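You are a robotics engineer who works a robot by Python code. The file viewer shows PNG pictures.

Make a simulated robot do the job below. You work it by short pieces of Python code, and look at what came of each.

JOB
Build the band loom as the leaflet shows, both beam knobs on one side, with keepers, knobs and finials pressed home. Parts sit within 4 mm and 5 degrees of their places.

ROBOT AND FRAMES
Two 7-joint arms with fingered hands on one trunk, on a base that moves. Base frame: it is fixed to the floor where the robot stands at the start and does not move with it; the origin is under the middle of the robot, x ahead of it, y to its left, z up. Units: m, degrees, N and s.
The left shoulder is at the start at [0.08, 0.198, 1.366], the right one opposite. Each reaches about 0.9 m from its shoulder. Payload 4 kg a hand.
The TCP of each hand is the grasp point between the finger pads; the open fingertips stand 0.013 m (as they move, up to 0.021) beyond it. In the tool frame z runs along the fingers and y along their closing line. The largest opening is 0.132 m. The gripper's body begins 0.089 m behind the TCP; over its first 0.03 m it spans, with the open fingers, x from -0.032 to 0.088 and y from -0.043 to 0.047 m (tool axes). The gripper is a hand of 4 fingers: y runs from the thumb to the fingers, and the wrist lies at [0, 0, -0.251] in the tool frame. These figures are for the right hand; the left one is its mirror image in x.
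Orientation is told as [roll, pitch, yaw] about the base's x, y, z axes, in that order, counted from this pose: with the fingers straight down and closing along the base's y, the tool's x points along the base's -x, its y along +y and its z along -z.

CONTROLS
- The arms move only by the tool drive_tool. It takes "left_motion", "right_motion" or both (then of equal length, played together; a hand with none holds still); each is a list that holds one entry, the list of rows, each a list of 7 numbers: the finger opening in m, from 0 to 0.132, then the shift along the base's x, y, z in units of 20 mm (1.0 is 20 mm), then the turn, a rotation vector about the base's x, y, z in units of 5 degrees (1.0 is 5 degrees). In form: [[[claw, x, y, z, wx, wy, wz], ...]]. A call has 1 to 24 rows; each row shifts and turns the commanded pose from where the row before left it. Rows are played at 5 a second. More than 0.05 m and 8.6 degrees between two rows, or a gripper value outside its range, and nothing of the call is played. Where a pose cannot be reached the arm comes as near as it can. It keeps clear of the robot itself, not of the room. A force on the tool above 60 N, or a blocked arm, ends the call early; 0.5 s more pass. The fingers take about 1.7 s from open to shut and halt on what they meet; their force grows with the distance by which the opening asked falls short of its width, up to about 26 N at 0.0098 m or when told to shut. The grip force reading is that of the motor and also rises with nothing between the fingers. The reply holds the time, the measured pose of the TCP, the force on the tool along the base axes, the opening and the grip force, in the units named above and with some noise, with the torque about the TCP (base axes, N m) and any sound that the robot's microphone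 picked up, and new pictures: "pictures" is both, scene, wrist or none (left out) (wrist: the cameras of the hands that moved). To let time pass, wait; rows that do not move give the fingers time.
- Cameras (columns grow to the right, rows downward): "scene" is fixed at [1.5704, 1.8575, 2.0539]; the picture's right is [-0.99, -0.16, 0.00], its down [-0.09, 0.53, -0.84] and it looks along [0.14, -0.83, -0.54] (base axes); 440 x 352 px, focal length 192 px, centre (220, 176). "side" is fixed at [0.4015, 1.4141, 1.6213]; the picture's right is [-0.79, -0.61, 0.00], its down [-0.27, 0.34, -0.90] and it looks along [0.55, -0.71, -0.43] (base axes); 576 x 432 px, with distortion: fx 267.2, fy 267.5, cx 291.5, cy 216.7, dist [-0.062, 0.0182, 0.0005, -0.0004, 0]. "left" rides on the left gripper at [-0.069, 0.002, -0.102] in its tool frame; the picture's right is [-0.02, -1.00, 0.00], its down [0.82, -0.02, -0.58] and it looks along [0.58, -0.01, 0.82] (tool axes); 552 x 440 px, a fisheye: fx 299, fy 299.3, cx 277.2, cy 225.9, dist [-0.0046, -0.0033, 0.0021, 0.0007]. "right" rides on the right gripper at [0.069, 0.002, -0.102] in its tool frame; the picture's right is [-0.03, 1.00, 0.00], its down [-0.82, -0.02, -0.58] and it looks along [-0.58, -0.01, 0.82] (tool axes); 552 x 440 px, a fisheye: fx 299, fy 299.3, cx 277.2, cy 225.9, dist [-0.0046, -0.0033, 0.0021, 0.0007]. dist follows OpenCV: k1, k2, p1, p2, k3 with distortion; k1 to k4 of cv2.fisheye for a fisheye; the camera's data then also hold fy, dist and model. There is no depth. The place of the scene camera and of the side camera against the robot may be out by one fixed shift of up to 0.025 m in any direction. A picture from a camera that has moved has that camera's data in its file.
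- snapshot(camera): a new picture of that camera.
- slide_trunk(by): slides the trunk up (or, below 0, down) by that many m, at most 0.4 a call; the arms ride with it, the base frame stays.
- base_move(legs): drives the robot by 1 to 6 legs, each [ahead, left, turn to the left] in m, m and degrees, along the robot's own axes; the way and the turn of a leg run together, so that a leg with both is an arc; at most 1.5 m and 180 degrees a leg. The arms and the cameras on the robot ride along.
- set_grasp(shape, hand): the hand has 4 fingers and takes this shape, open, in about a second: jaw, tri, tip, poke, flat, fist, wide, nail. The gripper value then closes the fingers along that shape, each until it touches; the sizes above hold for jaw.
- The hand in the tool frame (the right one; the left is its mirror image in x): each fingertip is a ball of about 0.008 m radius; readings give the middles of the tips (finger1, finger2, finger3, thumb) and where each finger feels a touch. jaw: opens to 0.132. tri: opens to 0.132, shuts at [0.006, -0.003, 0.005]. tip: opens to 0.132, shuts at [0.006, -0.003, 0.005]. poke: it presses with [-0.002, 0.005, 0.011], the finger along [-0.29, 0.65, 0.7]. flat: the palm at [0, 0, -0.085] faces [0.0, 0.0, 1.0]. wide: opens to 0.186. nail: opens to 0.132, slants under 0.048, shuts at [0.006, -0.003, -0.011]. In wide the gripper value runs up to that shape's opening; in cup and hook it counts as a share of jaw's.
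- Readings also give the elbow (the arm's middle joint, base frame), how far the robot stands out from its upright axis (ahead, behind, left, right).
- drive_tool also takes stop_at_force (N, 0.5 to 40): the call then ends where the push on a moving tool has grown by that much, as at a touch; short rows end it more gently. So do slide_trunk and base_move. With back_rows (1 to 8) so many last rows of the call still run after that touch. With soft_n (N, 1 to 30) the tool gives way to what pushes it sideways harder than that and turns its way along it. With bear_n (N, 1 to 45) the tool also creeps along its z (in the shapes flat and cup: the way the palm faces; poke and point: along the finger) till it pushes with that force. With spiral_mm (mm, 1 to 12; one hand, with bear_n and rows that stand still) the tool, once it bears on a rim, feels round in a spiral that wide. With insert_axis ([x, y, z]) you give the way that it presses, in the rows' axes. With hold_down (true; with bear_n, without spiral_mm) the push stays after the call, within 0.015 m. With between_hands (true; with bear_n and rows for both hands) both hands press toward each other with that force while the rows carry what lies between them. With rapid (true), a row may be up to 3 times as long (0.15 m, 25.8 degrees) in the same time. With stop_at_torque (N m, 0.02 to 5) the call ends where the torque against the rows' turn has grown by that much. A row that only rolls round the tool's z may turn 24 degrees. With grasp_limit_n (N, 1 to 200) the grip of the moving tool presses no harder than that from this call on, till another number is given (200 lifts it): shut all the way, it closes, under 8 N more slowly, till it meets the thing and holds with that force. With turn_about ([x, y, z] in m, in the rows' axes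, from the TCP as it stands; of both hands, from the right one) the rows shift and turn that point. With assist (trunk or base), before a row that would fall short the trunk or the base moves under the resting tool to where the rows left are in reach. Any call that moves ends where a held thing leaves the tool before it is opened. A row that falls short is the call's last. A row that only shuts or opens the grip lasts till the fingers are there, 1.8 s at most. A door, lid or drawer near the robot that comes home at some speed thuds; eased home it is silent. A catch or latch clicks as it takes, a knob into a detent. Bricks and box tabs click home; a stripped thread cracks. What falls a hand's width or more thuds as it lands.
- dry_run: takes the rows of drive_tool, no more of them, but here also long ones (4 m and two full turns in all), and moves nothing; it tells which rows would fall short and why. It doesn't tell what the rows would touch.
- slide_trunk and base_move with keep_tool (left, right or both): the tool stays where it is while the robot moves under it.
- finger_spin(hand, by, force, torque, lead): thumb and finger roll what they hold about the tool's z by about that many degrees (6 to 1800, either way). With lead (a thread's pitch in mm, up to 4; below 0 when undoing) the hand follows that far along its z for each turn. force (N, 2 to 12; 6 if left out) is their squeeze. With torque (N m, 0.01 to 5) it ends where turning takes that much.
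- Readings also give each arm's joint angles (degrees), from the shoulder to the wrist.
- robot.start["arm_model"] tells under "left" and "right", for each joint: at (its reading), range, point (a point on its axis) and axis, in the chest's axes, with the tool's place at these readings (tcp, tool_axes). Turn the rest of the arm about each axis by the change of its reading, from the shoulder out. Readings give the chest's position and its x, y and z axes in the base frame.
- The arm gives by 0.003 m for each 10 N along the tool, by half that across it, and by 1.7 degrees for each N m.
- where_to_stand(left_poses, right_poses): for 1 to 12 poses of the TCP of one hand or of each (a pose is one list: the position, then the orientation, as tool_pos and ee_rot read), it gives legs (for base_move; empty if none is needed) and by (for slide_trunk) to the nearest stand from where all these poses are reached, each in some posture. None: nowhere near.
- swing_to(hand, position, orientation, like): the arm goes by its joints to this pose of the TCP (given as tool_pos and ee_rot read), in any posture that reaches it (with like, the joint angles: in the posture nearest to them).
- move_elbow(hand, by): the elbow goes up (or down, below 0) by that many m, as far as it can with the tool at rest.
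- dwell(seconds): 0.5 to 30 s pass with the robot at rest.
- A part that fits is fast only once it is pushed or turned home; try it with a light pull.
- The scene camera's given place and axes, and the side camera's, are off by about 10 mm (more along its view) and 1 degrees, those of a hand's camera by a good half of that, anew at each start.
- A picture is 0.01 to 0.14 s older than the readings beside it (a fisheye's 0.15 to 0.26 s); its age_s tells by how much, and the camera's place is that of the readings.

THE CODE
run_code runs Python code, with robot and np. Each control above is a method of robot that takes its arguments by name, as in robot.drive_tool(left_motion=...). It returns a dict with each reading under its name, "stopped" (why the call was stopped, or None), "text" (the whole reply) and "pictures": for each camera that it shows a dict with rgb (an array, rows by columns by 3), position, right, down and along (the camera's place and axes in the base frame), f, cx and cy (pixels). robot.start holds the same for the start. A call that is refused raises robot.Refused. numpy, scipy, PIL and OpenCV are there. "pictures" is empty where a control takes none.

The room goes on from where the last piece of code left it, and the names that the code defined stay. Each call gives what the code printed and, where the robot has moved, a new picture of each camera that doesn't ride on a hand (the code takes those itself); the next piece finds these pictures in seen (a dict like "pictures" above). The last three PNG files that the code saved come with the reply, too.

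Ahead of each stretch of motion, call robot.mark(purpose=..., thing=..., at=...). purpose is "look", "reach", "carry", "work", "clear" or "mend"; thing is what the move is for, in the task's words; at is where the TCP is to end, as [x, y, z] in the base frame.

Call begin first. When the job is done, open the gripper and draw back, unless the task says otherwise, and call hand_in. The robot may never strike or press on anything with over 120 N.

Request:
begin()

```text
The code runs in /workdir/runs/start0.
time_s: 0.0
left_tool_pos: [0.3943, 0.3554, 0.9864]
left_ee_rot: [-0.1, -0.1, 0.0]
left_force: [0.6, 0.9, -0.5]
left_ft_torque: [-0.01, 0.0, 0.03]
left_gripper_width: 0.1319
left_grip_force: 0.1
left_shape: jaw
left_fingertips: [[-0.0179, 0.074, 0.0048], [0.0182, 0.0741, 0.004], [0.0179, -0.0739, 0.0049], [-0.0179, -0.074, 0.0047]]
left_joint angles: [26.5, -36.8, 88.5, 60.8, 59.6, -147.4, 123.2]
left_elbow: [0.1285, 0.2197, 1.1549]
right_tool_pos: [0.3865, -0.0485, 0.9864]
right_ee_rot: [0.1, 0.0, 0.0]
right_force: [0.2, 0.4, 0.7]
right_ft_torque: [-0.05, 0.0, 0.0]
right_gripper_width: 0.1316
right_grip_force: 0.2
right_shape: jaw
right_fingertips: [[0.0173, 0.0741, 0.005], [-0.0182, 0.0746, 0.0053], [-0.0182, -0.0737, 0.0048], [0.0186, -0.0742, 0.0045]]
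right_joint angles: [-25.9, -32.4, 75.9, 74.5, 105.8, 163.9, 41.7]
right_elbow: [0.1266, -0.1748, 1.1269]
trunk travel left (down, up): [-0.775, 0.065]
robot x, y, heading: [-0.0027, -0.0037, -0.0]
stands out: [0.489, 0.275, 0.437, 0.312]
chest position: [0.0015, 0.0018, 1.3656]
chest axes: [[1.0, 0.0, -0.0013], [0.0, 1.0, -0.0006], [0.0013, 0.0006, 1.0]]
at 0 s; pictures: scene, side
```

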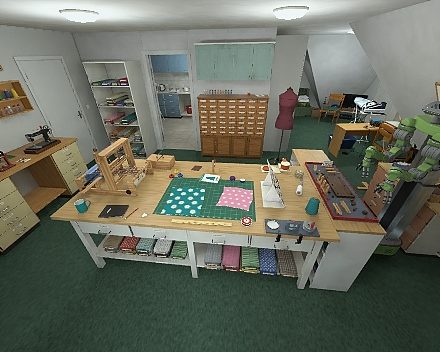

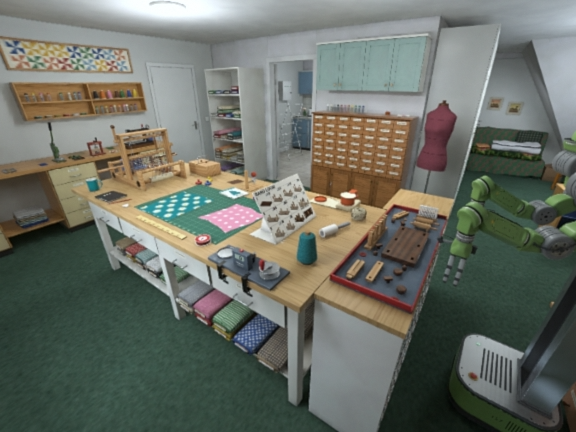

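```python
import numpy as np, cv2
from PIL import Image
s=robot.start
for k,v in s.items():
    if k not in('pictures','text'): print(k, v)
for c,p in s['pictures'].items():
    print(c,{k:v for k,v in p.items() if k!='rgb'})
def sv(rgb,name,scale=2,crop=None):
    a=np.asarray(rgb)
    if crop: a=a[crop[1]:crop[3],crop[0]:crop[2]]
    Image.fromarray(cv2.resize(a,None,fx=scale,fy=scale,interpolation=cv2.INTER_CUBIC)).save(name)
r=robot.snapshot(camera='side'); print(r.keys())
sv(s['pictures']['side']['rgb'],'a.png',5,(230,150,480,330))
L=robot.snapshot(camera='left')['pictures']['left'];R=robot.snapshot(camera='right')['pictures']['right']
print({k:v for k,v in L.items() if k!='rgb'})
sv(L['rgb'],'l.png');sv(R['rgb'],'r.png')
```

```text
stopped None
time_s 0.0
left_tool_pos [0.3943, 0.3554, 0.9864]
left_ee_rot [-0.1, -0.1, 0.0]
left_force [0.6, 0.9, -0.5]
left_ft_torque [-0.01, 0.0, 0.03]
left_gripper_width 0.1319
left_grip_force 0.1
left_shape jaw
left_fingertips [[-0.0179, 0.074, 0.0048], [0.0182, 0.0741, 0.004], [0.0179, -0.0739, 0.0049], [-0.0179, -0.074, 0.0047]]
left_joint angles [26.5, -36.8, 88.5, 60.8, 59.6, -147.4, 123.2]
left_elbow [0.1285, 0.2197, 1.1549]
right_tool_pos [0.3865, -0.0485, 0.9864]
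right_ee_rot [0.1, 0.0, 0.0]
right_force [0.2, 0.4, 0.7]
right_ft_torque [-0.05, 0.0, 0.0]
right_gripper_width 0.1316
right_grip_force 0.2
right_shape jaw
right_fingertips [[0.0173, 0.0741, 0.005], [-0.0182, 0.0746, 0.0053], [-0.0182, -0.0737, 0.0048], [0.0186, -0.0742, 0.0045]]
right_joint angles [-25.9, -32.4, 75.9, 74.5, 105.8, 163.9, 41.7]
right_elbow [0.1266, -0.1748, 1.1269]
trunk travel left (down, up) [-0.775, 0.065]
robot x, y, heading [-0.0027, -0.0037, -0.0]
stands out [0.489, 0.275, 0.437, 0.312]
chest position [0.0015, 0.0018, 1.3656]
chest axes [[1.0, 0.0, -0.0013], [0.0, 1.0, -0.0006], [0.0013, 0.0006, 1.0]]
arm_model {'left': {'at': [26.48, -36.77, 88.5, 60.76, 59.64, -147.4, 123.17], 'range': [[-107.0, 107.0], [-66.0, 124.0], [-26.0, 95.0], [2.0, 147.0], [-164.0, 164.0], [-164.0, 164.0], [-172.0, 172.0]], 'point': [[0.0781, 0.1967, 0.1004], [0.0782, 0.1968, 0.0003], [-0.0116, 0.152, -0.1343], [0.1265, 0.2208, -0.2098], [0.2196, 0.2672, -0.2056], [0.3911, 0.3526, -0.1259], [0.3913, 0.3527, -0.1959]], 'axis': [[-0.0013, -0.0006, 1.0], [0.4458, -0.8951, 0.0001], [0.4458, -0.8951, 0.0001], [0.4458, -0.8951, 0.0001], [-0.8265, -0.4117, -0.384], [-0.4751, -0.7255, 0.4979], [-0.0021, -0.0018, 1.0]], 'slides': [False, False, False, False, False, False, False], 'tcp': [0.3916, 0.353, -0.3773], 'tool_axes': [[-1.0, 0.0005, -0.0021], [0.0005, 1.0, 0.0018], [0.0021, 0.0018, -1.0]]}, 'right': {'at': [-25.92, -32.35, 75.94, 74.5, 105.82, 163.88, 41.74], 'range': [[-107.0, 107.0], [-66.0, 124.0], [-26.0, 95.0], [2.0, 147.0], [-164.0, 164.0], [-164.0, 164.0], [-172.0, 172.0]], 'point': [[0.0781, -0.1984, 0.1002], [0.0782, -0.1983, 0.0001], [-0.0024, -0.2375, -0.1419], [0.1253, -0.1754, -0.2385], [0.218, -0.1304, -0.2242], [0.3825, -0.0504, -0.1262], [0.3827, -0.0503, -0.1962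]], 'axis': [[0.0013, 0.0006, -1.0], [0.4372, -0.8994, 0.0001], [0.4372, -0.8994, 0.0001], [0.4372, -0.8994, 0.0001], [0.7929, 0.3854, 0.472], [0.6471, 0.5769, -0.4984], [0.0019, 0.001, -1.0]], 'slides': [False, False, False, False, False, False, False], 'tcp': [0.383, -0.0502, -0.3776], 'tool_axes': [[-1.0, 0.0001, -0.0019], [0.0001, 1.0, 0.001], [0.0019, 0.001, -1.0]]}}
scene {'position': array([1.5704, 1.8575, 2.0539]), 'right': array([-0.9865, -0.1637,  0.    ]), 'down': array([-0.0884,  0.5329, -0.8415]), 'along': array([ 0.1378, -0.8302, -0.5402]), 'f': 192.0, 'cx': 220.0, 'cy': 176.0, 'age_s': 0.102}
right {'position': array([ 0.3148, -0.0475,  1.0893]), 'right': array([ 0.0275,  0.9996, -0.0016]), 'down': array([ 0.8171, -0.0215,  0.5761]), 'along': array([ 0.5758, -0.0171, -0.8174]), 'f': 299.0, 'cx': 277.2, 'cy': 225.9, 'fy': 299.3, 'dist': array([-0.0046, -0.0033,  0.0021,  0.0007]), 'model': 'fisheye', 'age_s': 0.196}
left {'position': array([0.4639, 0.3568, 1.0898]), 'right': array([ 0.0246, -0.9997, -0.0017]), 'down': array([-0.8159, -0.0211,  0.5778]), 'along': array([-0.5777, -0.0128, -0.8162]), 'f': 299.0, 'cx': 277.2, 'cy': 225.9, 'fy': 299.3, 'dist': array([-0.0046, -0.0033,  0.0021,  0.0007]), 'model': 'fisheye', 'age_s': 0.2}
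side {'position': array([0.4015, 1.4141, 1.6213]), 'right': array([-0.7897, -0.6135,  0.    ]), 'down': array([-0.2658,  0.3422, -0.9012]), 'along': array([ 0.5529, -0.7117, -0.4333]), 'f': 267.2, 'cx': 291.5, 'cy': 216.7, 'fy': 267.5, 'dist': array([-0.062 ,  0.0182,  0.0005, -0.0004,  0.    ]), 'model': 'radial', 'age_s': 0.087}
dict_keys(['stopped', 'text', 'taken', 'pictures'])
{'position': array([0.4639, 0.3568, 1.0898]), 'right': array([ 0.0246, -0.9997, -0.0017]), 'down': array([-0.8159, -0.0211,  0.5778]), 'along': array([-0.5777, -0.0128, -0.8162]), 'f': 299.0, 'cx': 277.2, 'cy': 225.9, 'fy': 299.3, 'dist': array([-0.0046, -0.0033,  0.0021,  0.0007]), 'model': 'fisheye', 'age_s': 0.2}
at 0 s; pictures: a.png, l.png, r.png
```

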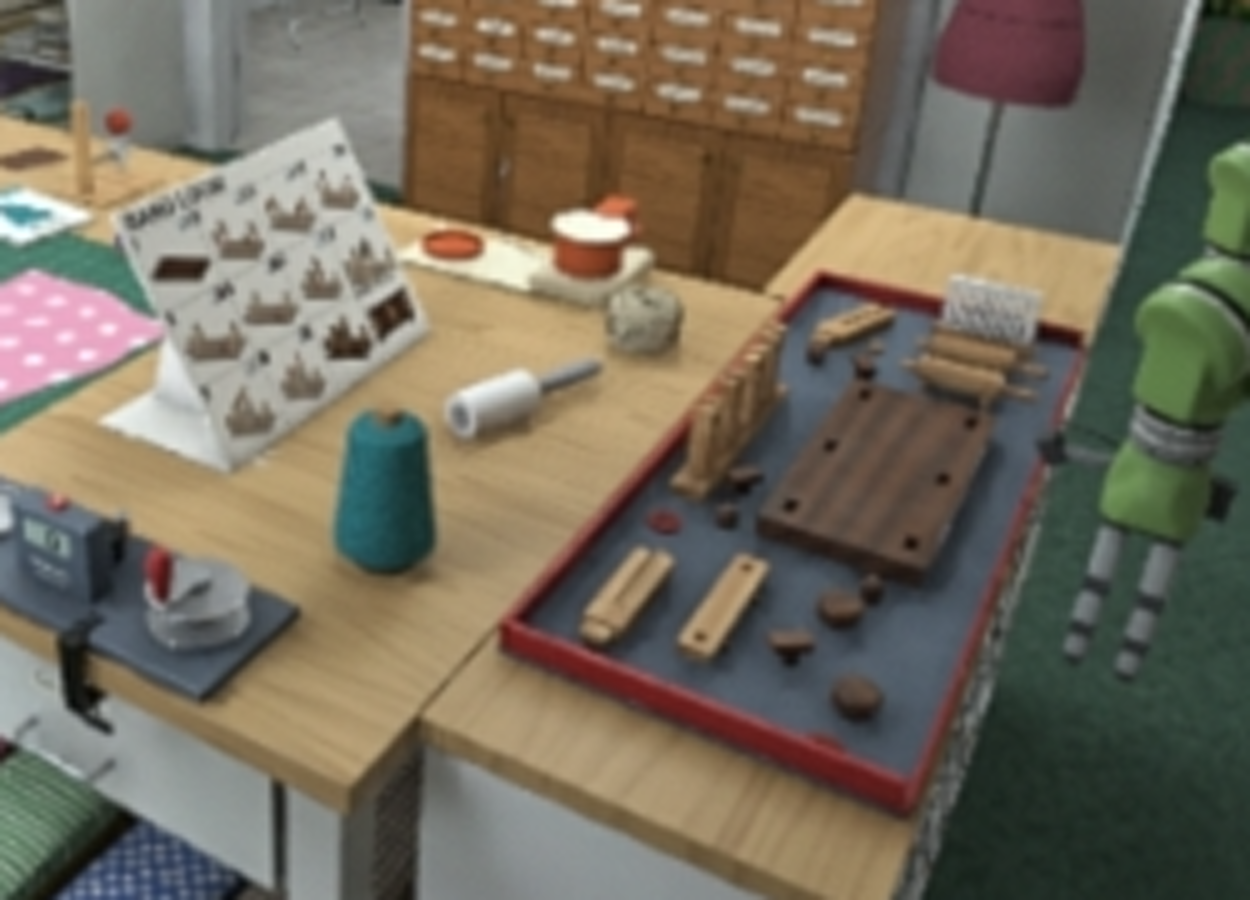

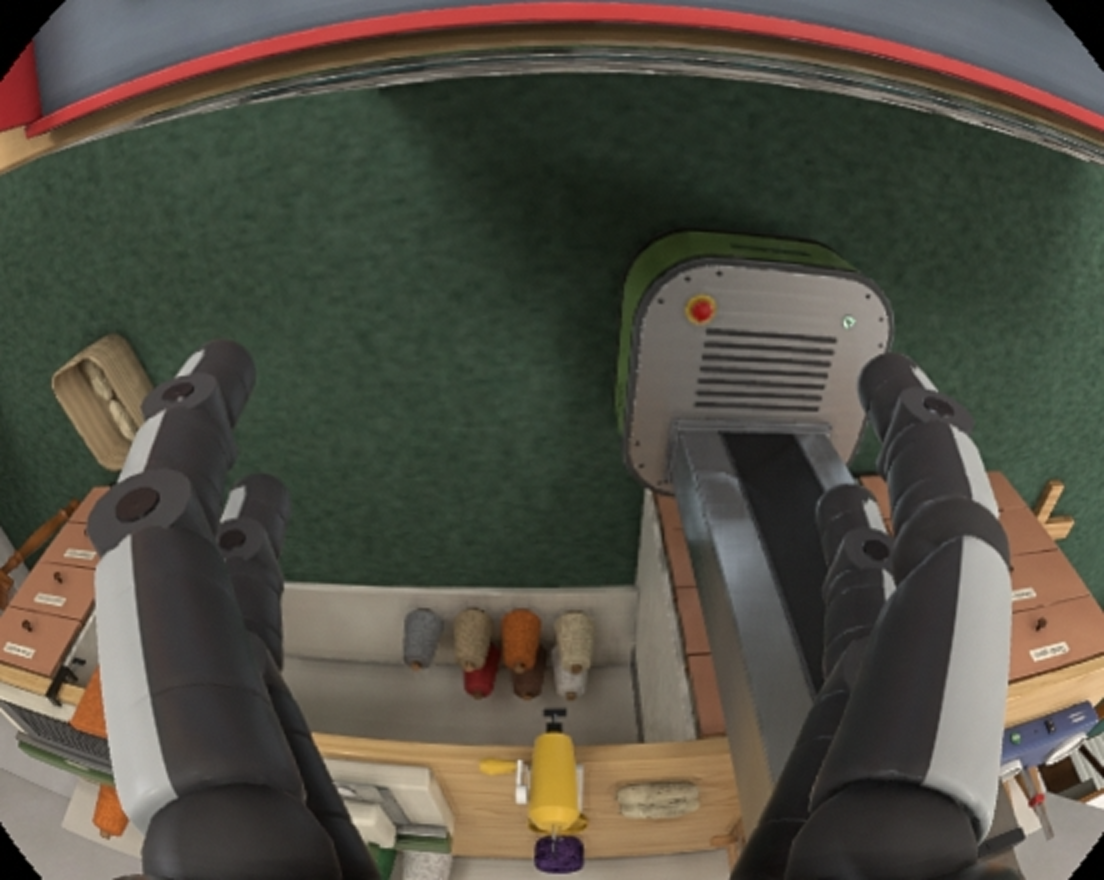

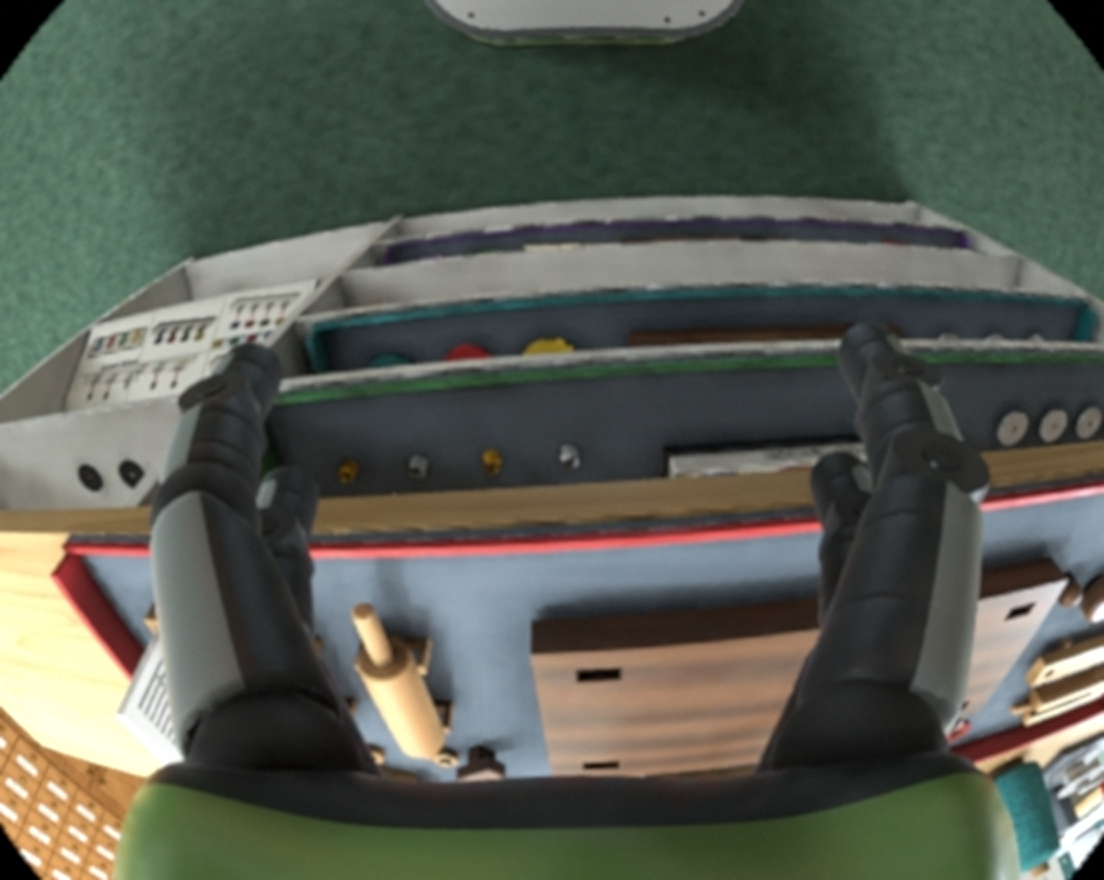

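```python
from scipy.spatial.transform import Rotation as Rot
from scipy.optimize import least_squares
def camR(p): return np.array([p['right'],p['down'],p['along']],float)
def ray(p,uv):
    uv=np.atleast_2d(np.array(uv,float))
    K=np.array([[p['f'],0,p['cx']],[0,p.get('fy',p['f']),p['cy']],[0,0,1]])
    m=p.get('model')
    if m=='fisheye':
        x=(uv[:,0]-p['cx'])/p['f']; y=(uv[:,1]-p['cy'])/p['fy']; td=np.hypot(x,y); th=td.copy(); k=p['dist']
        for i in range(10): th=td/(1+k[0]*th**2+k[1]*th**4+k[2]*th**6+k[3]*th**8)
        sc=np.sin(th)/np.maximum(td,1e-9)
        d=np.c_[x*sc,y*sc,np.cos(th)]
    else:
        n=cv2.undistortPoints(uv.reshape(-1,1,2),K,np.array(p.get('dist',np.zeros(5)),float)).reshape(-1,2)
        d=np.c_[n,np.ones(len(n))]
    d=d@camR(p); return d/np.linalg.norm(d,axis=1)[:,None]
def proj(p,X):
    X=np.atleast_2d(np.array(X,float)); c=(X-p['position'])@camR(p).T
    if p.get('model')=='fisheye':
        r=np.hypot(c[:,0],c[:,1]); th=np.arctan2(r,c[:,2]); k=p['dist']
        td=th*(1+k[0]*th**2+k[1]*th**4+k[2]*th**6+k[3]*th**8)
        return np.c_[p['cx']+p['f']*td*c[:,0]/np.maximum(r,1e-9),p['cy']+p['fy']*td*c[:,1]/np.maximum(r,1e-9)]
    K=np.array([[p['f'],0,p['cx']],[0,p.get('fy',p['f']),p['cy']],[0,0,1]])
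    return cv2.projectPoints(c,np.zeros(3),np.zeros(3),K,np.array(p.get('dist',np.zeros(5)),float))[0].reshape(-1,2)
def onz(p,uv,z):
    d=ray(p,uv); return p['position']+d*((z-p['position'][2])/d[:,2])[:,None]
def tri(obs):
    A=np.zeros((3,3));b=np.zeros(3)
    for p,uv in obs:
        d=ray(p,uv)[0];M=np.eye(3)-np.outer(d,d);A+=M;b+=M@p['position']
    X=np.linalg.solve(A,b)
    return X,[np.round(proj(p,X)[0]-uv,1) for p,uv in obs]
np.set_printoptions(precision=4,suppress=True,linewidth=160)
SD=s['pictures']['side'];SC=s['pictures']['scene']
# average frames for less grain
def avg(cam,n=6):
    ps=[robot.snapshot(camera=cam)['pictures'][cam] for i in range(n)]
    p=dict(ps[-1]); p['rgb']=np.mean([q['rgb'] for q in ps],0).round().astype(np.uint8)
    for k in('position','right','down','along'): p[k]=np.mean([q[k] for q in ps],0)
    return p
SD=avg('side');SC=avg('scene')
sv(SC['rgb'],'a.png',7,(250,140,400,240))
sv(SD['rgb'],'b.png',9,(325,195,455,320))
sv(SD['rgb'],'c.png',12,(245,165,325,250))
```

```text
at 0 s; pictures: a.png, b.png, c.png
```

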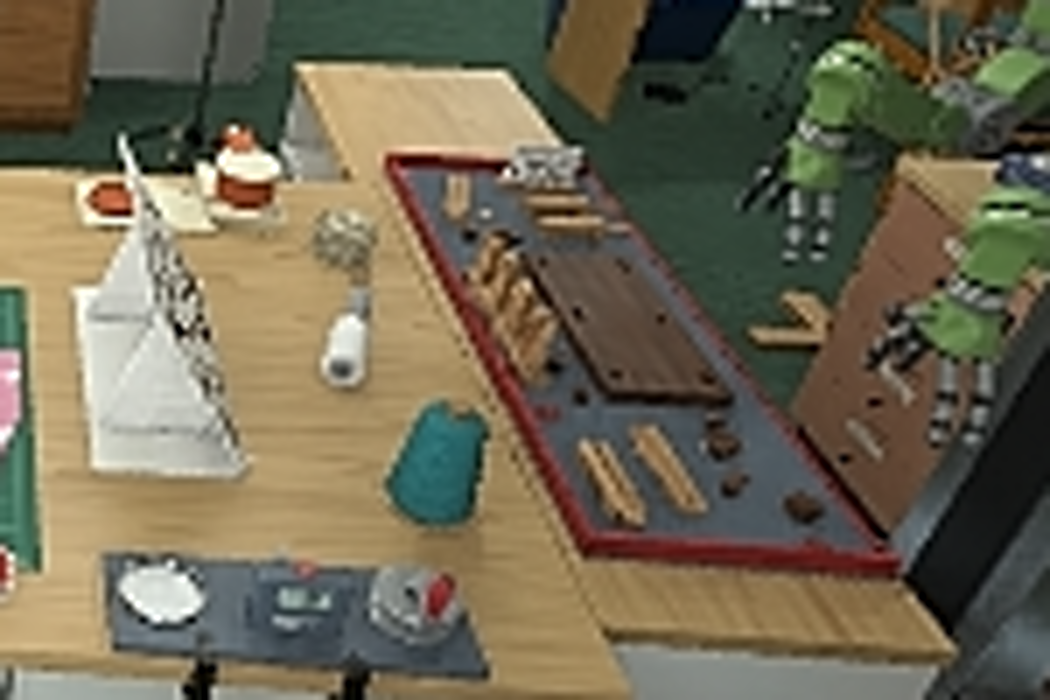

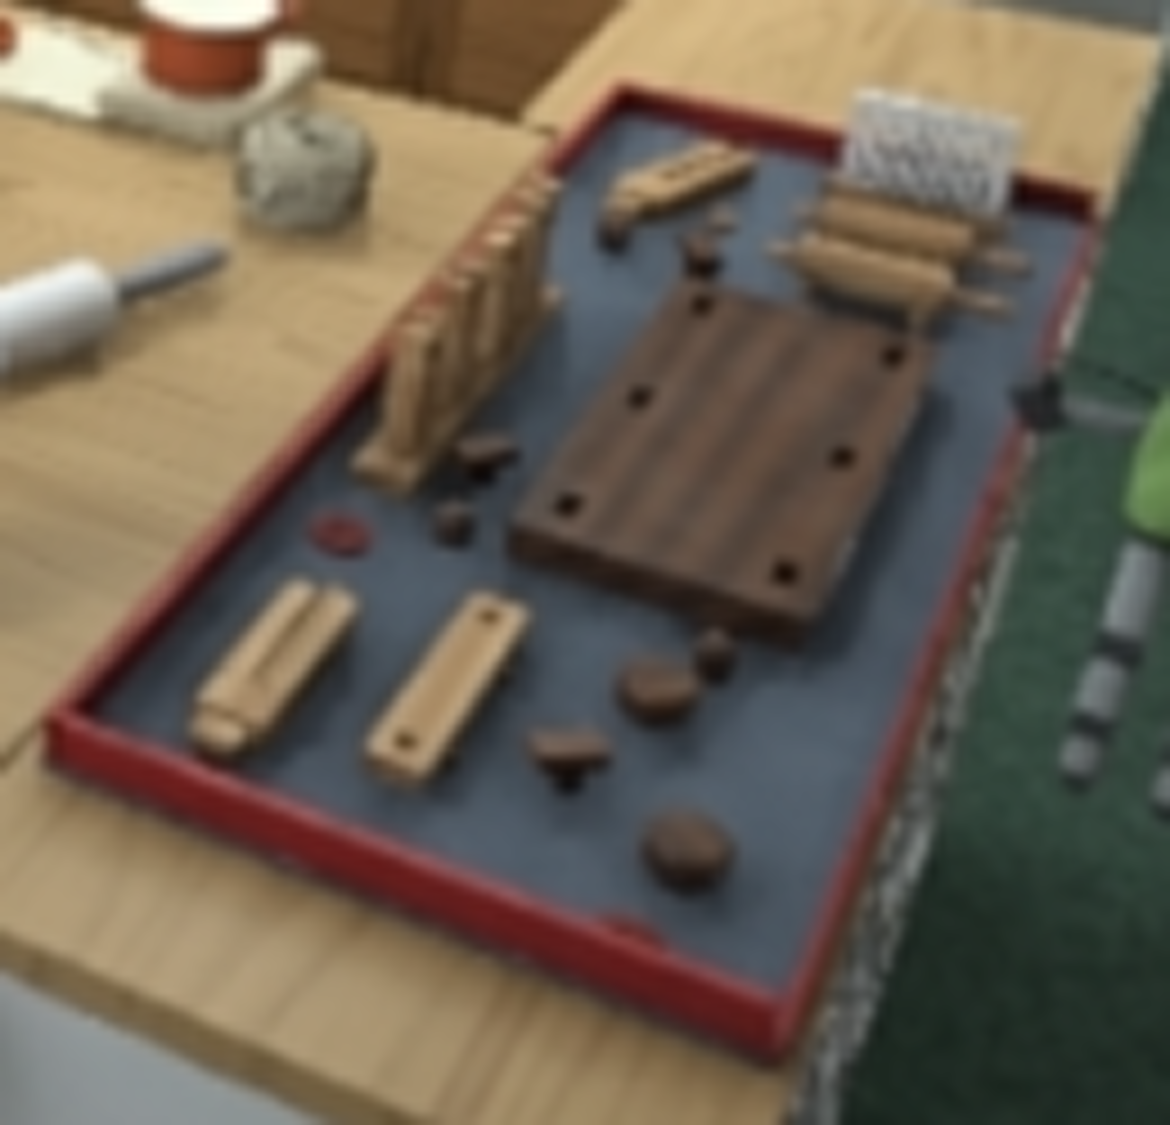

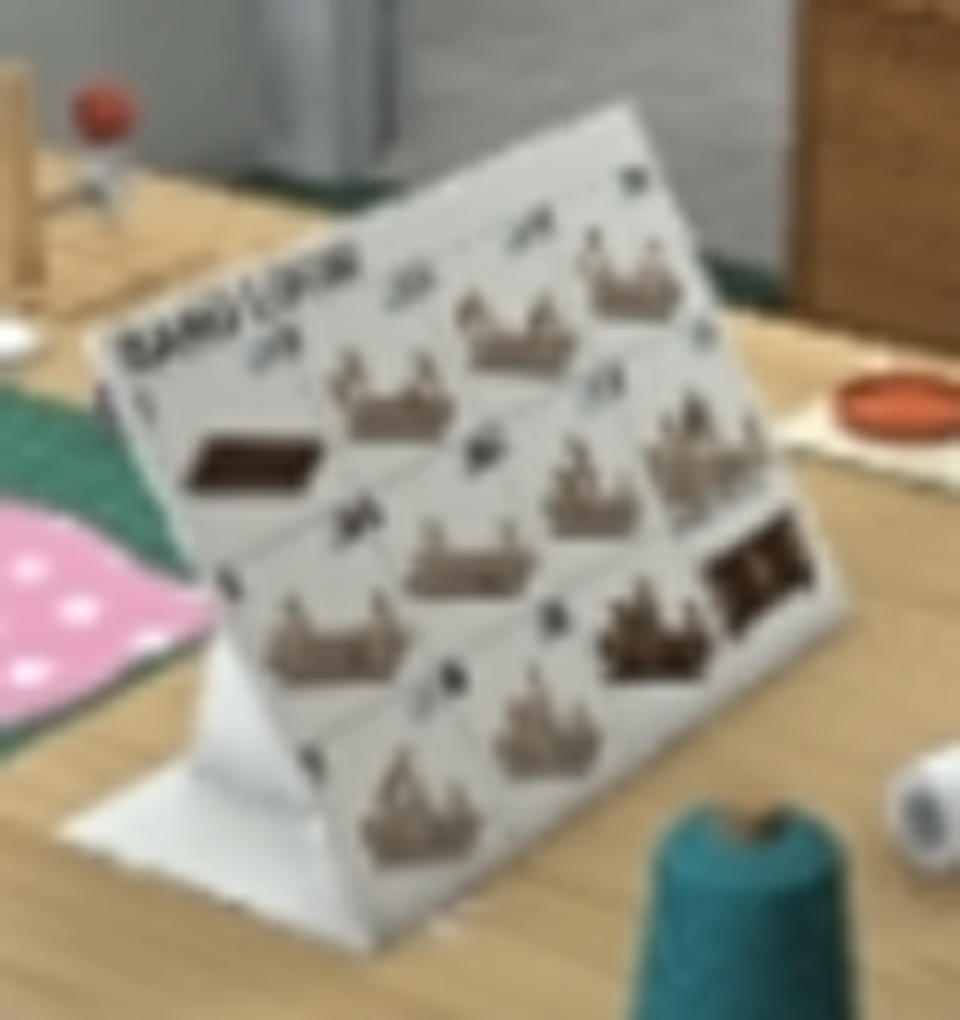

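```python
def U(x,y,sc,ox,oy): return np.array([ox+(x+.5)/sc-.5,oy+(y+.5)/sc-.5])
A=lambda x,y:U(x,y,7,250,140); B=lambda x,y:U(x,y,9,325,195); C=lambda x,y:U(x,y,12,245,165)
for n,a,b in [('tray far right',A(386,156),B(620,87)),('tray near left',A(900,550),B(785,1010)),('tray far left',A(585,538),B(50,715)),
 ('hole near-left',A(707,379),B(785,570)),('hole far-left',A(615,374),B(568,503)),('hole near mid',A(661,316),B(842,456)),('hole far mid',A(579,314),B(638,397)),('hole near right',A(626,264),B(892,356)),
 ('leaf top r',A(122,135),C(630,100)),('leaf bot l',A(248,465),C(370,945)),('leaf top l',A(137,215),C(85,340)),('cone top',A(458,410),C(755,815))]:
    print(n,*tri([(SC,a),(SD,b)]))
R0=avg('right')
for n,a,b in [('hole near right',np.array([598,675])/2,B(892,356)),('hole near-left',np.array([1020,611])/2,B(785,570)),('hole far right',np.array([601,765])/2,B(702,303))]:
    print(n,*tri([(R0,a),(SD,b)]))
```

```text
tray far right [ 0.8822 -0.371   0.9097] [array([-0.3,  0.9]), array([ 0.7, -1.5])]
tray near left [0.4973 0.5581 0.9194] [array([-0. ,  2.3]), array([ 1.7, -4.7])]
tray far left [0.8384 0.5738 0.9099] [array([-0.1,  1.2]), array([ 0.9, -2.2])]
hole near-left [0.5878 0.2424 0.9199] [array([-0.3,  1.3]), array([ 1.1, -2.5])]
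hole far-left [0.7035 0.2449 0.9166] [array([-0.2,  1.3]), array([ 1. , -2.3])]
hole near mid [0.5951 0.0955 0.9176] [array([-0.4,  1.5]), array([ 1.3, -2.8])]
hole far mid [0.71   0.1085 0.9193] [array([-0.3,  1.3]), array([ 1.1, -2.4])]
hole near right [ 0.6004 -0.0376  0.9213] [array([-0.4,  1.4]), array([ 1.2, -2.6])]
leaf top r [1.3862 0.0832 1.1445] [array([-0.2,  0.9]), array([ 0.6, -1.4])]
leaf bot l [1.2123 0.4987 0.8952] [array([-0.2,  1.8]), array([ 1.3, -2.8])]
leaf top l [1.3913 0.4554 1.1703] [array([-0.9,  7.2]), array([  3.7, -10.8])]
cone top [0.9999 0.5176 1.0355] [array([-0.2,  1.3]), array([ 1. , -2.2])]
hole near right [ 0.6012 -0.0322  0.904 ] [array([-0.7,  2.4]), array([0.2, 0.5])]
hole near-left [0.5854 0.2518 0.9069] [array([-0.8,  3.3]), array([0.5, 0.8])]
hole far right [ 0.717  -0.0265  0.9063] [array([-0.4,  1.3]), array([0.1, 0.3])]
at 0 s; pictures: none, as the robot has not moved
```

```python
L0=avg('left')
for z in (0.0,0.1,0.2,0.25,0.3):
    print(z,onz(L0,[(380,117),(380,132),(310,180),(445,165)],z).tolist())
print(onz(L0,[(280,37),(280,24),(280,12)],0.88))
print(onz(R0,[(300,99),(300,15)],0.0))
r=robot.where_to_stand(left_poses=[[1.12,0.28,1.12,0,-90,0]]);print(r['text'])
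r=robot.where_to_stand(left_poses=[[1.05,0.28,1.15,0,-90,0]]);print(r['text'])
r=robot.where_to_stand(left_poses=[[0.82,0.45,0.92,0,0,0],[0.55,0.45,0.92,0,0,0],[0.7,0.1,1.1,0,0,0]],right_poses=[[0.82,-0.3,0.92,0,0,0],[0.55,-0.3,0.92,0,0,0],[0.7,0.1,1.1,0,0,0]]);print(r['text'])
r=robot.dry_run(left_motion=[[[0.132,(0.95-0.394)/.02,(0.2-.355)/.02,(1.15-.986)/.02,0,-18,0]]]);print(r['text'])
```

```text
0.0 [[0.21043392887528917, -0.03938954948749007, 0.0], [0.1496849233255293, -0.04892715766850925, 0.0], [-0.07532063598725142, 0.21183298120611935, 0.0], [0.03731426878831018, -0.38572968036294386, 0.0]]
0.1 [[0.2336919643978356, -0.003035213876599052, 0.09999999999999998], [0.17851728492164515, -0.011697651551009769, 0.09999999999999998], [-0.025841774178914867, 0.22513514846560556, 0.09999999999999998], [0.0764577566954206, -0.31759518959739574, 0.09999999999999987]]
0.2 [[0.256949999920382, 0.03331912173429191, 0.19999999999999996], [0.207349646517761, 0.02553185456648971, 0.19999999999999996], [0.023637087629421627, 0.23843731572509175, 0.19999999999999996], [0.11560124460253107, -0.24946069883184763, 0.19999999999999984]]
0.25 [[0.2685790176816552, 0.05149628953973745, 0.25], [0.22176582731581898, 0.044146607625239476, 0.25], [0.04837651853358993, 0.24508839935483487, 0.25], [0.13517298855608634, -0.21539345344907346, 0.25]]
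0.3 [[0.2802080354429284, 0.06967345734518293, 0.30000000000000004], [0.2361820081138769, 0.06276136068398919, 0.30000000000000004], [0.07311594943775818, 0.251739482984578, 0.30000000000000004], [0.15474473250964155, -0.1813262080662994, 0.30000000000000004]]
[[0.4674 0.3554 0.88  ]
 [0.4766 0.3557 0.88  ]
 [0.4851 0.3559 0.88  ]]
[[0.5249 0.0273 0.    ]
 [0.2142 0.0305 0.    ]]
legs: [[0.15, 0.15, 0.0], [0.0, 0.0, -60.0]]
by: -0.2
legs: [[0.15, 0.0, 0.0], [0.0, 0.0, -30.0]]
by: -0.1
legs: None
by: None
left hand would fall short: row 1 (row 1: the arm is stretched; short by 0.007 m and 1.0 degrees; the last pose is in reach with the trunk moved by -0.05 m; with assist the robot looks for a place from which the rows are in reach)
left fingertips at the last pose, as now bent (base frame): [[0.954, 0.273, 1.169], [0.954, 0.273, 1.133], [0.954, 0.125, 1.133], [0.954, 0.125, 1.169]]
at 0 s; pictures: scene, side
```

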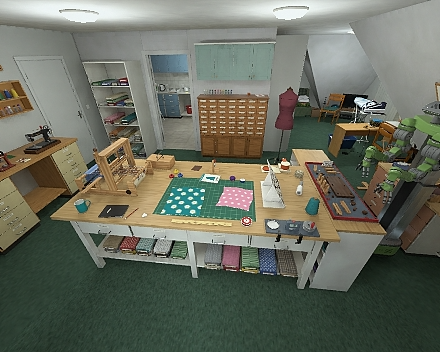

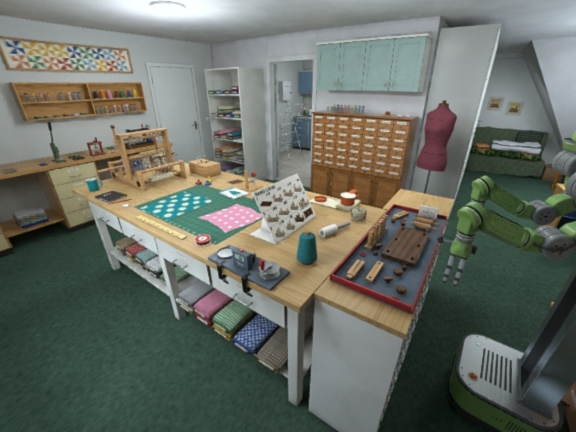

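```python
robot.mark(purpose='reach',thing='band loom kit on the tray',at=[0.56,0.455,0.986])
r=robot.base_move(legs=[[0.17,0.10,0]]);print(r['text'])
last=r
L1=avg('left');R1=avg('right')
sv(L1['rgb'],'l.png');sv(R1['rgb'][::-1,::-1],'r.png')
```

```text
time_s: 2.2
left_tool_pos: [0.5641, 0.4554, 0.985]
left_ee_rot: [-0.2, 0.2, 0.0]
left_force: [0.2, 0.4, 0.4]
left_ft_torque: [0.0, -0.01, 0.01]
left_gripper_width: 0.1319
left_grip_force: 0.1
left_shape: jaw
left_fingertips: [[-0.0179, 0.074, 0.0048], [0.0182, 0.0741, 0.004], [0.0179, -0.0739, 0.0049], [-0.0179, -0.074, 0.0047]]
left_joint angles: [26.5, -36.7, 88.5, 60.6, 59.7, -147.4, 123.2]
left_elbow: [0.2993, 0.3213, 1.1541]
right_tool_pos: [0.558, 0.0532, 0.9862]
right_ee_rot: [-0.1, 0.2, 0.0]
right_force: [0.5, 0.8, 0.8]
right_ft_torque: [-0.02, 0.02, -0.04]
right_gripper_width: 0.1316
right_grip_force: 0.0
right_shape: jaw
right_fingertips: [[0.0173, 0.0741, 0.005], [-0.0182, 0.0746, 0.0053], [-0.0182, -0.0737, 0.0048], [0.0186, -0.0742, 0.0045]]
right_joint angles: [-25.9, -32.2, 76.1, 74.2, 105.7, 164.0, 41.7]
right_elbow: [0.2981, -0.0758, 1.1245]
trunk travel left (down, up): [-0.775, 0.065]
robot x, y, heading: [0.175, 0.0962, 0.3]
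stands out: [0.491, 0.275, 0.438, 0.311]
chest position: [0.175, 0.1028, 1.3649]
chest axes: [[1.0, 0.0018, -0.003], [-0.0018, 1.0, -0.0015], [0.003, 0.0015, 1.0]]
at 2 s; pictures: scene, side, l.png, r.png
```

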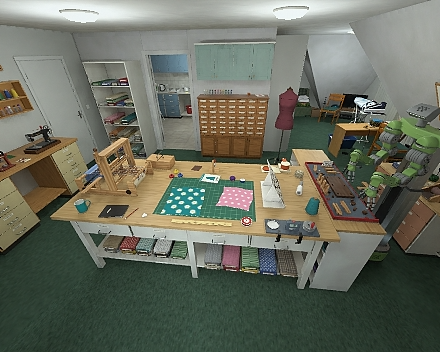

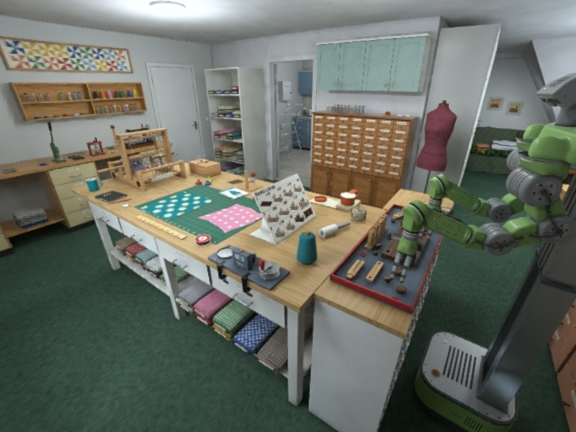

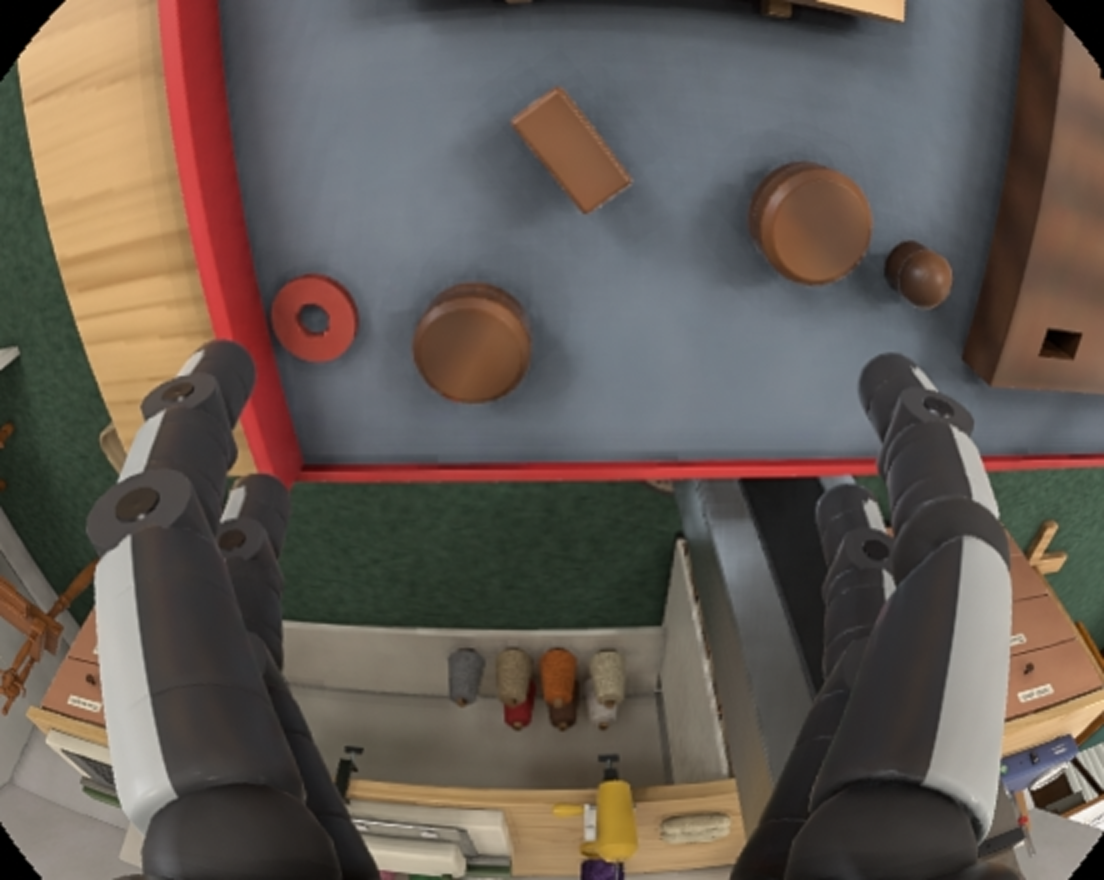

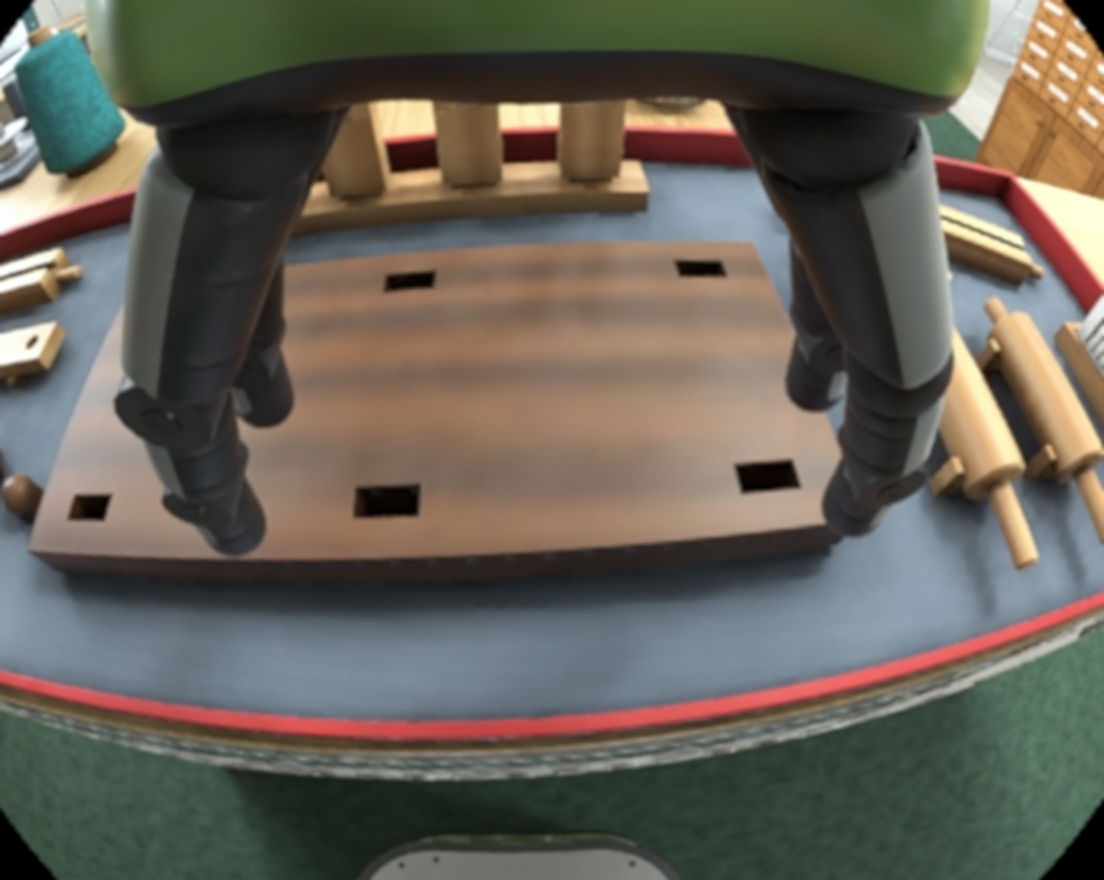

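```python
from scipy.spatial.transform import Slerp
from scipy.interpolate import PchipInterpolator
R00=np.diag([-1.,1,-1])
def Rm(rpy): return Rot.from_euler('xyz',rpy,degrees=True).as_matrix()@R00
def rpy(R): return Rot.from_matrix(R@R00).as_euler('xyz',degrees=True)
ST={}
def upd(r):
    global last
    last=r
    for h in('left','right'):
        if h+'_tool_pos' in r:
            ST[h]=dict(p=np.array(r[h+'_tool_pos'],float),R=Rm(r[h+'_ee_rot']),w=r[h+'_gripper_width'])
upd(last)
GR={'left':0.132,'right':0.132}
def asR(o):
    o=np.array(o,float); return o if o.shape==(3,3) else Rm(o)
def plan(h,wps,v=0.04,wv=7.5,n=None,start=None):
    """wps: list of (pos,orient,grip); smooth path through them; returns rows"""
    p0,R0_,g0=start if start else (ST[h]['p'],ST[h]['R'],GR[h])
    P=[p0];RR=[R0_];G=[g0]
    for w in wps:
        P.append(np.array(w[0],float) if w[0] is not None else P[-1]); RR.append(asR(w[1]) if len(w)>1 and w[1] is not None else RR[-1]); G.append(w[2] if len(w)>2 and w[2] is not None else G[-1])
    P=np.array(P);rs=Rot.from_matrix(np.array(RR))
    T=[0]
    for i in range(1,len(P)):
        T.append(T[-1]+max(np.linalg.norm(P[i]-P[i-1])/v,np.degrees((rs[i]*rs[i-1].inv()).magnitude())/wv,abs(G[i]-G[i-1])/0.018,0.3))
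    T=np.array(T); fp=PchipInterpolator(T,P); fr=Slerp(T,rs)
    N=n or max(int(np.ceil(T[-1]*1.12))+1,1)
    while True:
        u=np.linspace(0,1,N+1); u=0.6*u+0.4*(3*u**2-2*u**3) if N>2 else u
        t=np.clip(u*T[-1],0,T[-1]); pp=fp(t); rr=fr(t); gg=np.interp(t,T,G)
        dp=np.diff(pp,axis=0); dw=np.degrees((rr[1:]*rr[:-1].inv()).as_rotvec())
        if np.linalg.norm(dp,axis=1).max()<0.049 and np.linalg.norm(dw,axis=1).max()<8.5: break
        N+=1
    return np.c_[gg[1:],dp/0.02,dw/5].tolist()
def brief(r,hs):
    print('t',r.get('time_s'),'stopped:',r['stopped'])
    for h in hs:
        print(' ',h,'p',r[h+'_tool_pos'],'rot',r[h+'_ee_rot'],'F',r[h+'_force'],'T',r[h+'_ft_torque'],'w',r[h+'_gripper_width'],'gf',r[h+'_grip_force'],'j',r[h+'_joint angles'])
    known=('time_s','left_','right_','trunk travel','robot x','stands out','chest ')
    for l in r['text'].split('\n'):
        if not l.startswith(known) or 'touch' in l or 'mean' in l or 'would' in l or 'short' in l: print('  >',l)
def drive(rows,**kw):
    hs=list(rows); n=len(rows[hs[0]])
    for i in range(0,n,24):
        r=robot.drive_tool(**{h+'_motion':[rows[h][i:i+24]] for h in hs},**kw); upd(r)
        for h in hs: GR[h]=rows[h][min(i+23,n-1)][0]
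        if r['stopped']: break
    brief(r,hs); return r
def dry(rows):
    hs=list(rows)
    rr={}
    for h in hs:
        a=np.array(rows[h]); 
        if len(a)>24:
            k=int(np.ceil(len(a)/24)); b=[]
            for i in range(0,len(a),k):
                c=a[i:i+k]; q=Rot.identity()
                for x in c: q=Rot.from_rotvec(np.radians(x[4:]*5))*q
                b.append([c[-1,0],*c[:,1:4].sum(0),*(np.degrees(q.as_rotvec())/5)])
            a=np.array(b)
        rr[h+'_motion']=[a.tolist()]
    r=robot.dry_run(**rr); 
    t='\n'.join(l for l in r['text'].split('\n') if 'fingertips' not in l)
    return t
def go(h,wps,v=0.04,wv=7.5,check=True,**kw):
    rows={h:plan(h,wps,v,wv)}
    if check:
        t=dry(rows)
        if 'short' in t and 'no row' not in t.lower(): print('DRY:',t); return None
    return drive(rows,**kw)
print(dry({'left':plan('left',[([0.74,0.30,1.14],[0,-50,0]),([1.08,0.28,1.15],[0,-90,0])])}))
print(dry({'left':plan('left',[([0.74,0.30,1.14],[0,-50,0])])}))
```

```text
every row is in reach
every row is in reach
at 2 s; pictures: scene, side
```

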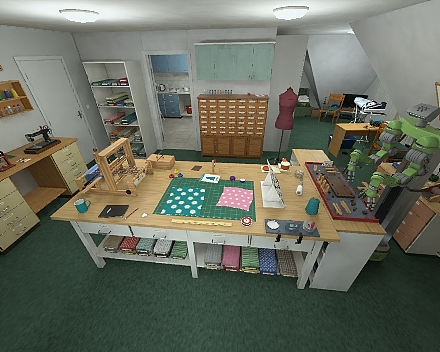

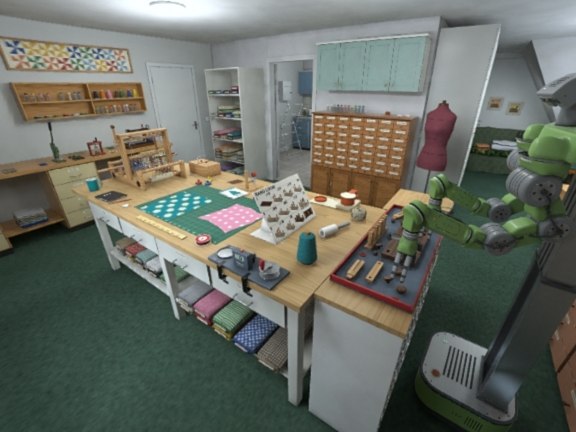

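```python
robot.mark(purpose='look',thing='leaflet',at=[1.08,0.28,1.15])
r=go('left',[([0.69,0.32,1.10],[0,-45,0])])
L2=avg('left');sv(L2['rgb'],'l.png')
```

```text
t 3.5 stopped: stopped in row 5 (left hand): the arm was blocked (arm near the robot's body); the commanded pose is now the measured one
  left p [0.6136, 0.4021, 1.031] rot [0.3, -17.3, 0.2] F [0.1, 0.0, 0.4] T [-0.02, -0.01, -0.01] w 0.1319 gf 0.1 j [19.7, -42.4, 84.9, 79.9, 55.5, -134.0, 122.6]
  > left joints allow a turn about the tool's z of: [320.0, 0.0]
  > stops so far: 1
  > stopped in row 5 (left hand): the arm was blocked (arm near the robot's body); the commanded pose is now the measured one
at 4 s; pictures: scene, side, l.png
```

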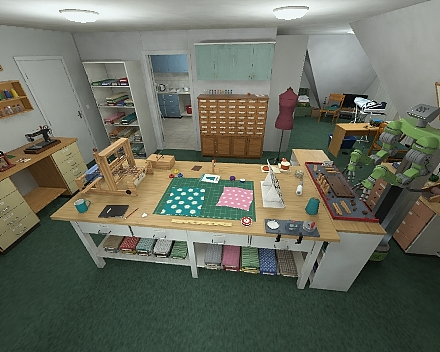

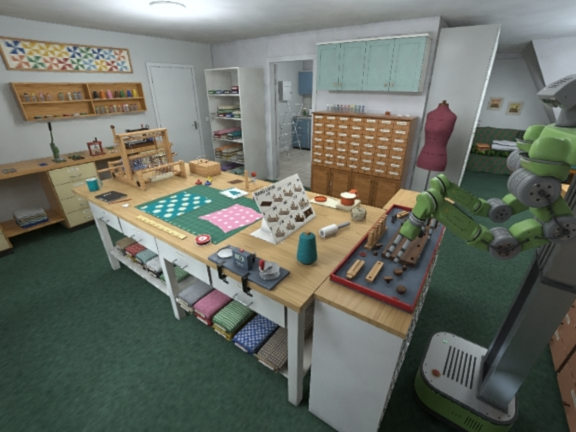

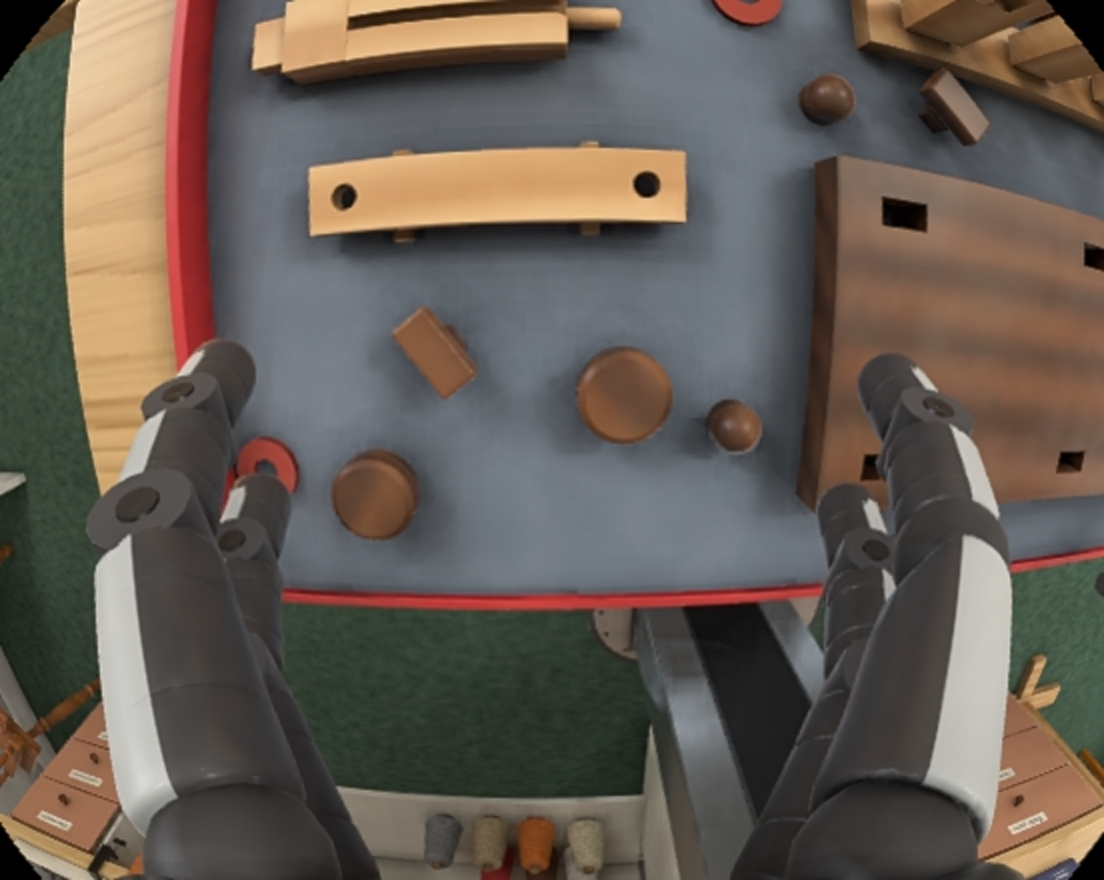

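```python
r=go('left',[([0.71,0.33,1.08],[0,-24,0]),([0.80,0.24,1.11],[0,-42,0])])
L3=avg('left');sv(L3['rgb'],'l.png')
```

```text
t 6.5 stopped: None
  left p [0.7994, 0.2379, 1.11] rot [-0.1, -42.3, -0.1] F [0.2, 0.8, -0.1] T [-0.02, 0.02, 0.0] w 0.1319 gf 0.1 j [-8.9, -13.4, 70.9, 71.7, 27.4, -105.5, 130.1]
  > left joints allow a turn about the tool's z of: [310.0, -40.0]
  > stops so far: 1
at 7 s; pictures: scene, side, l.png
```

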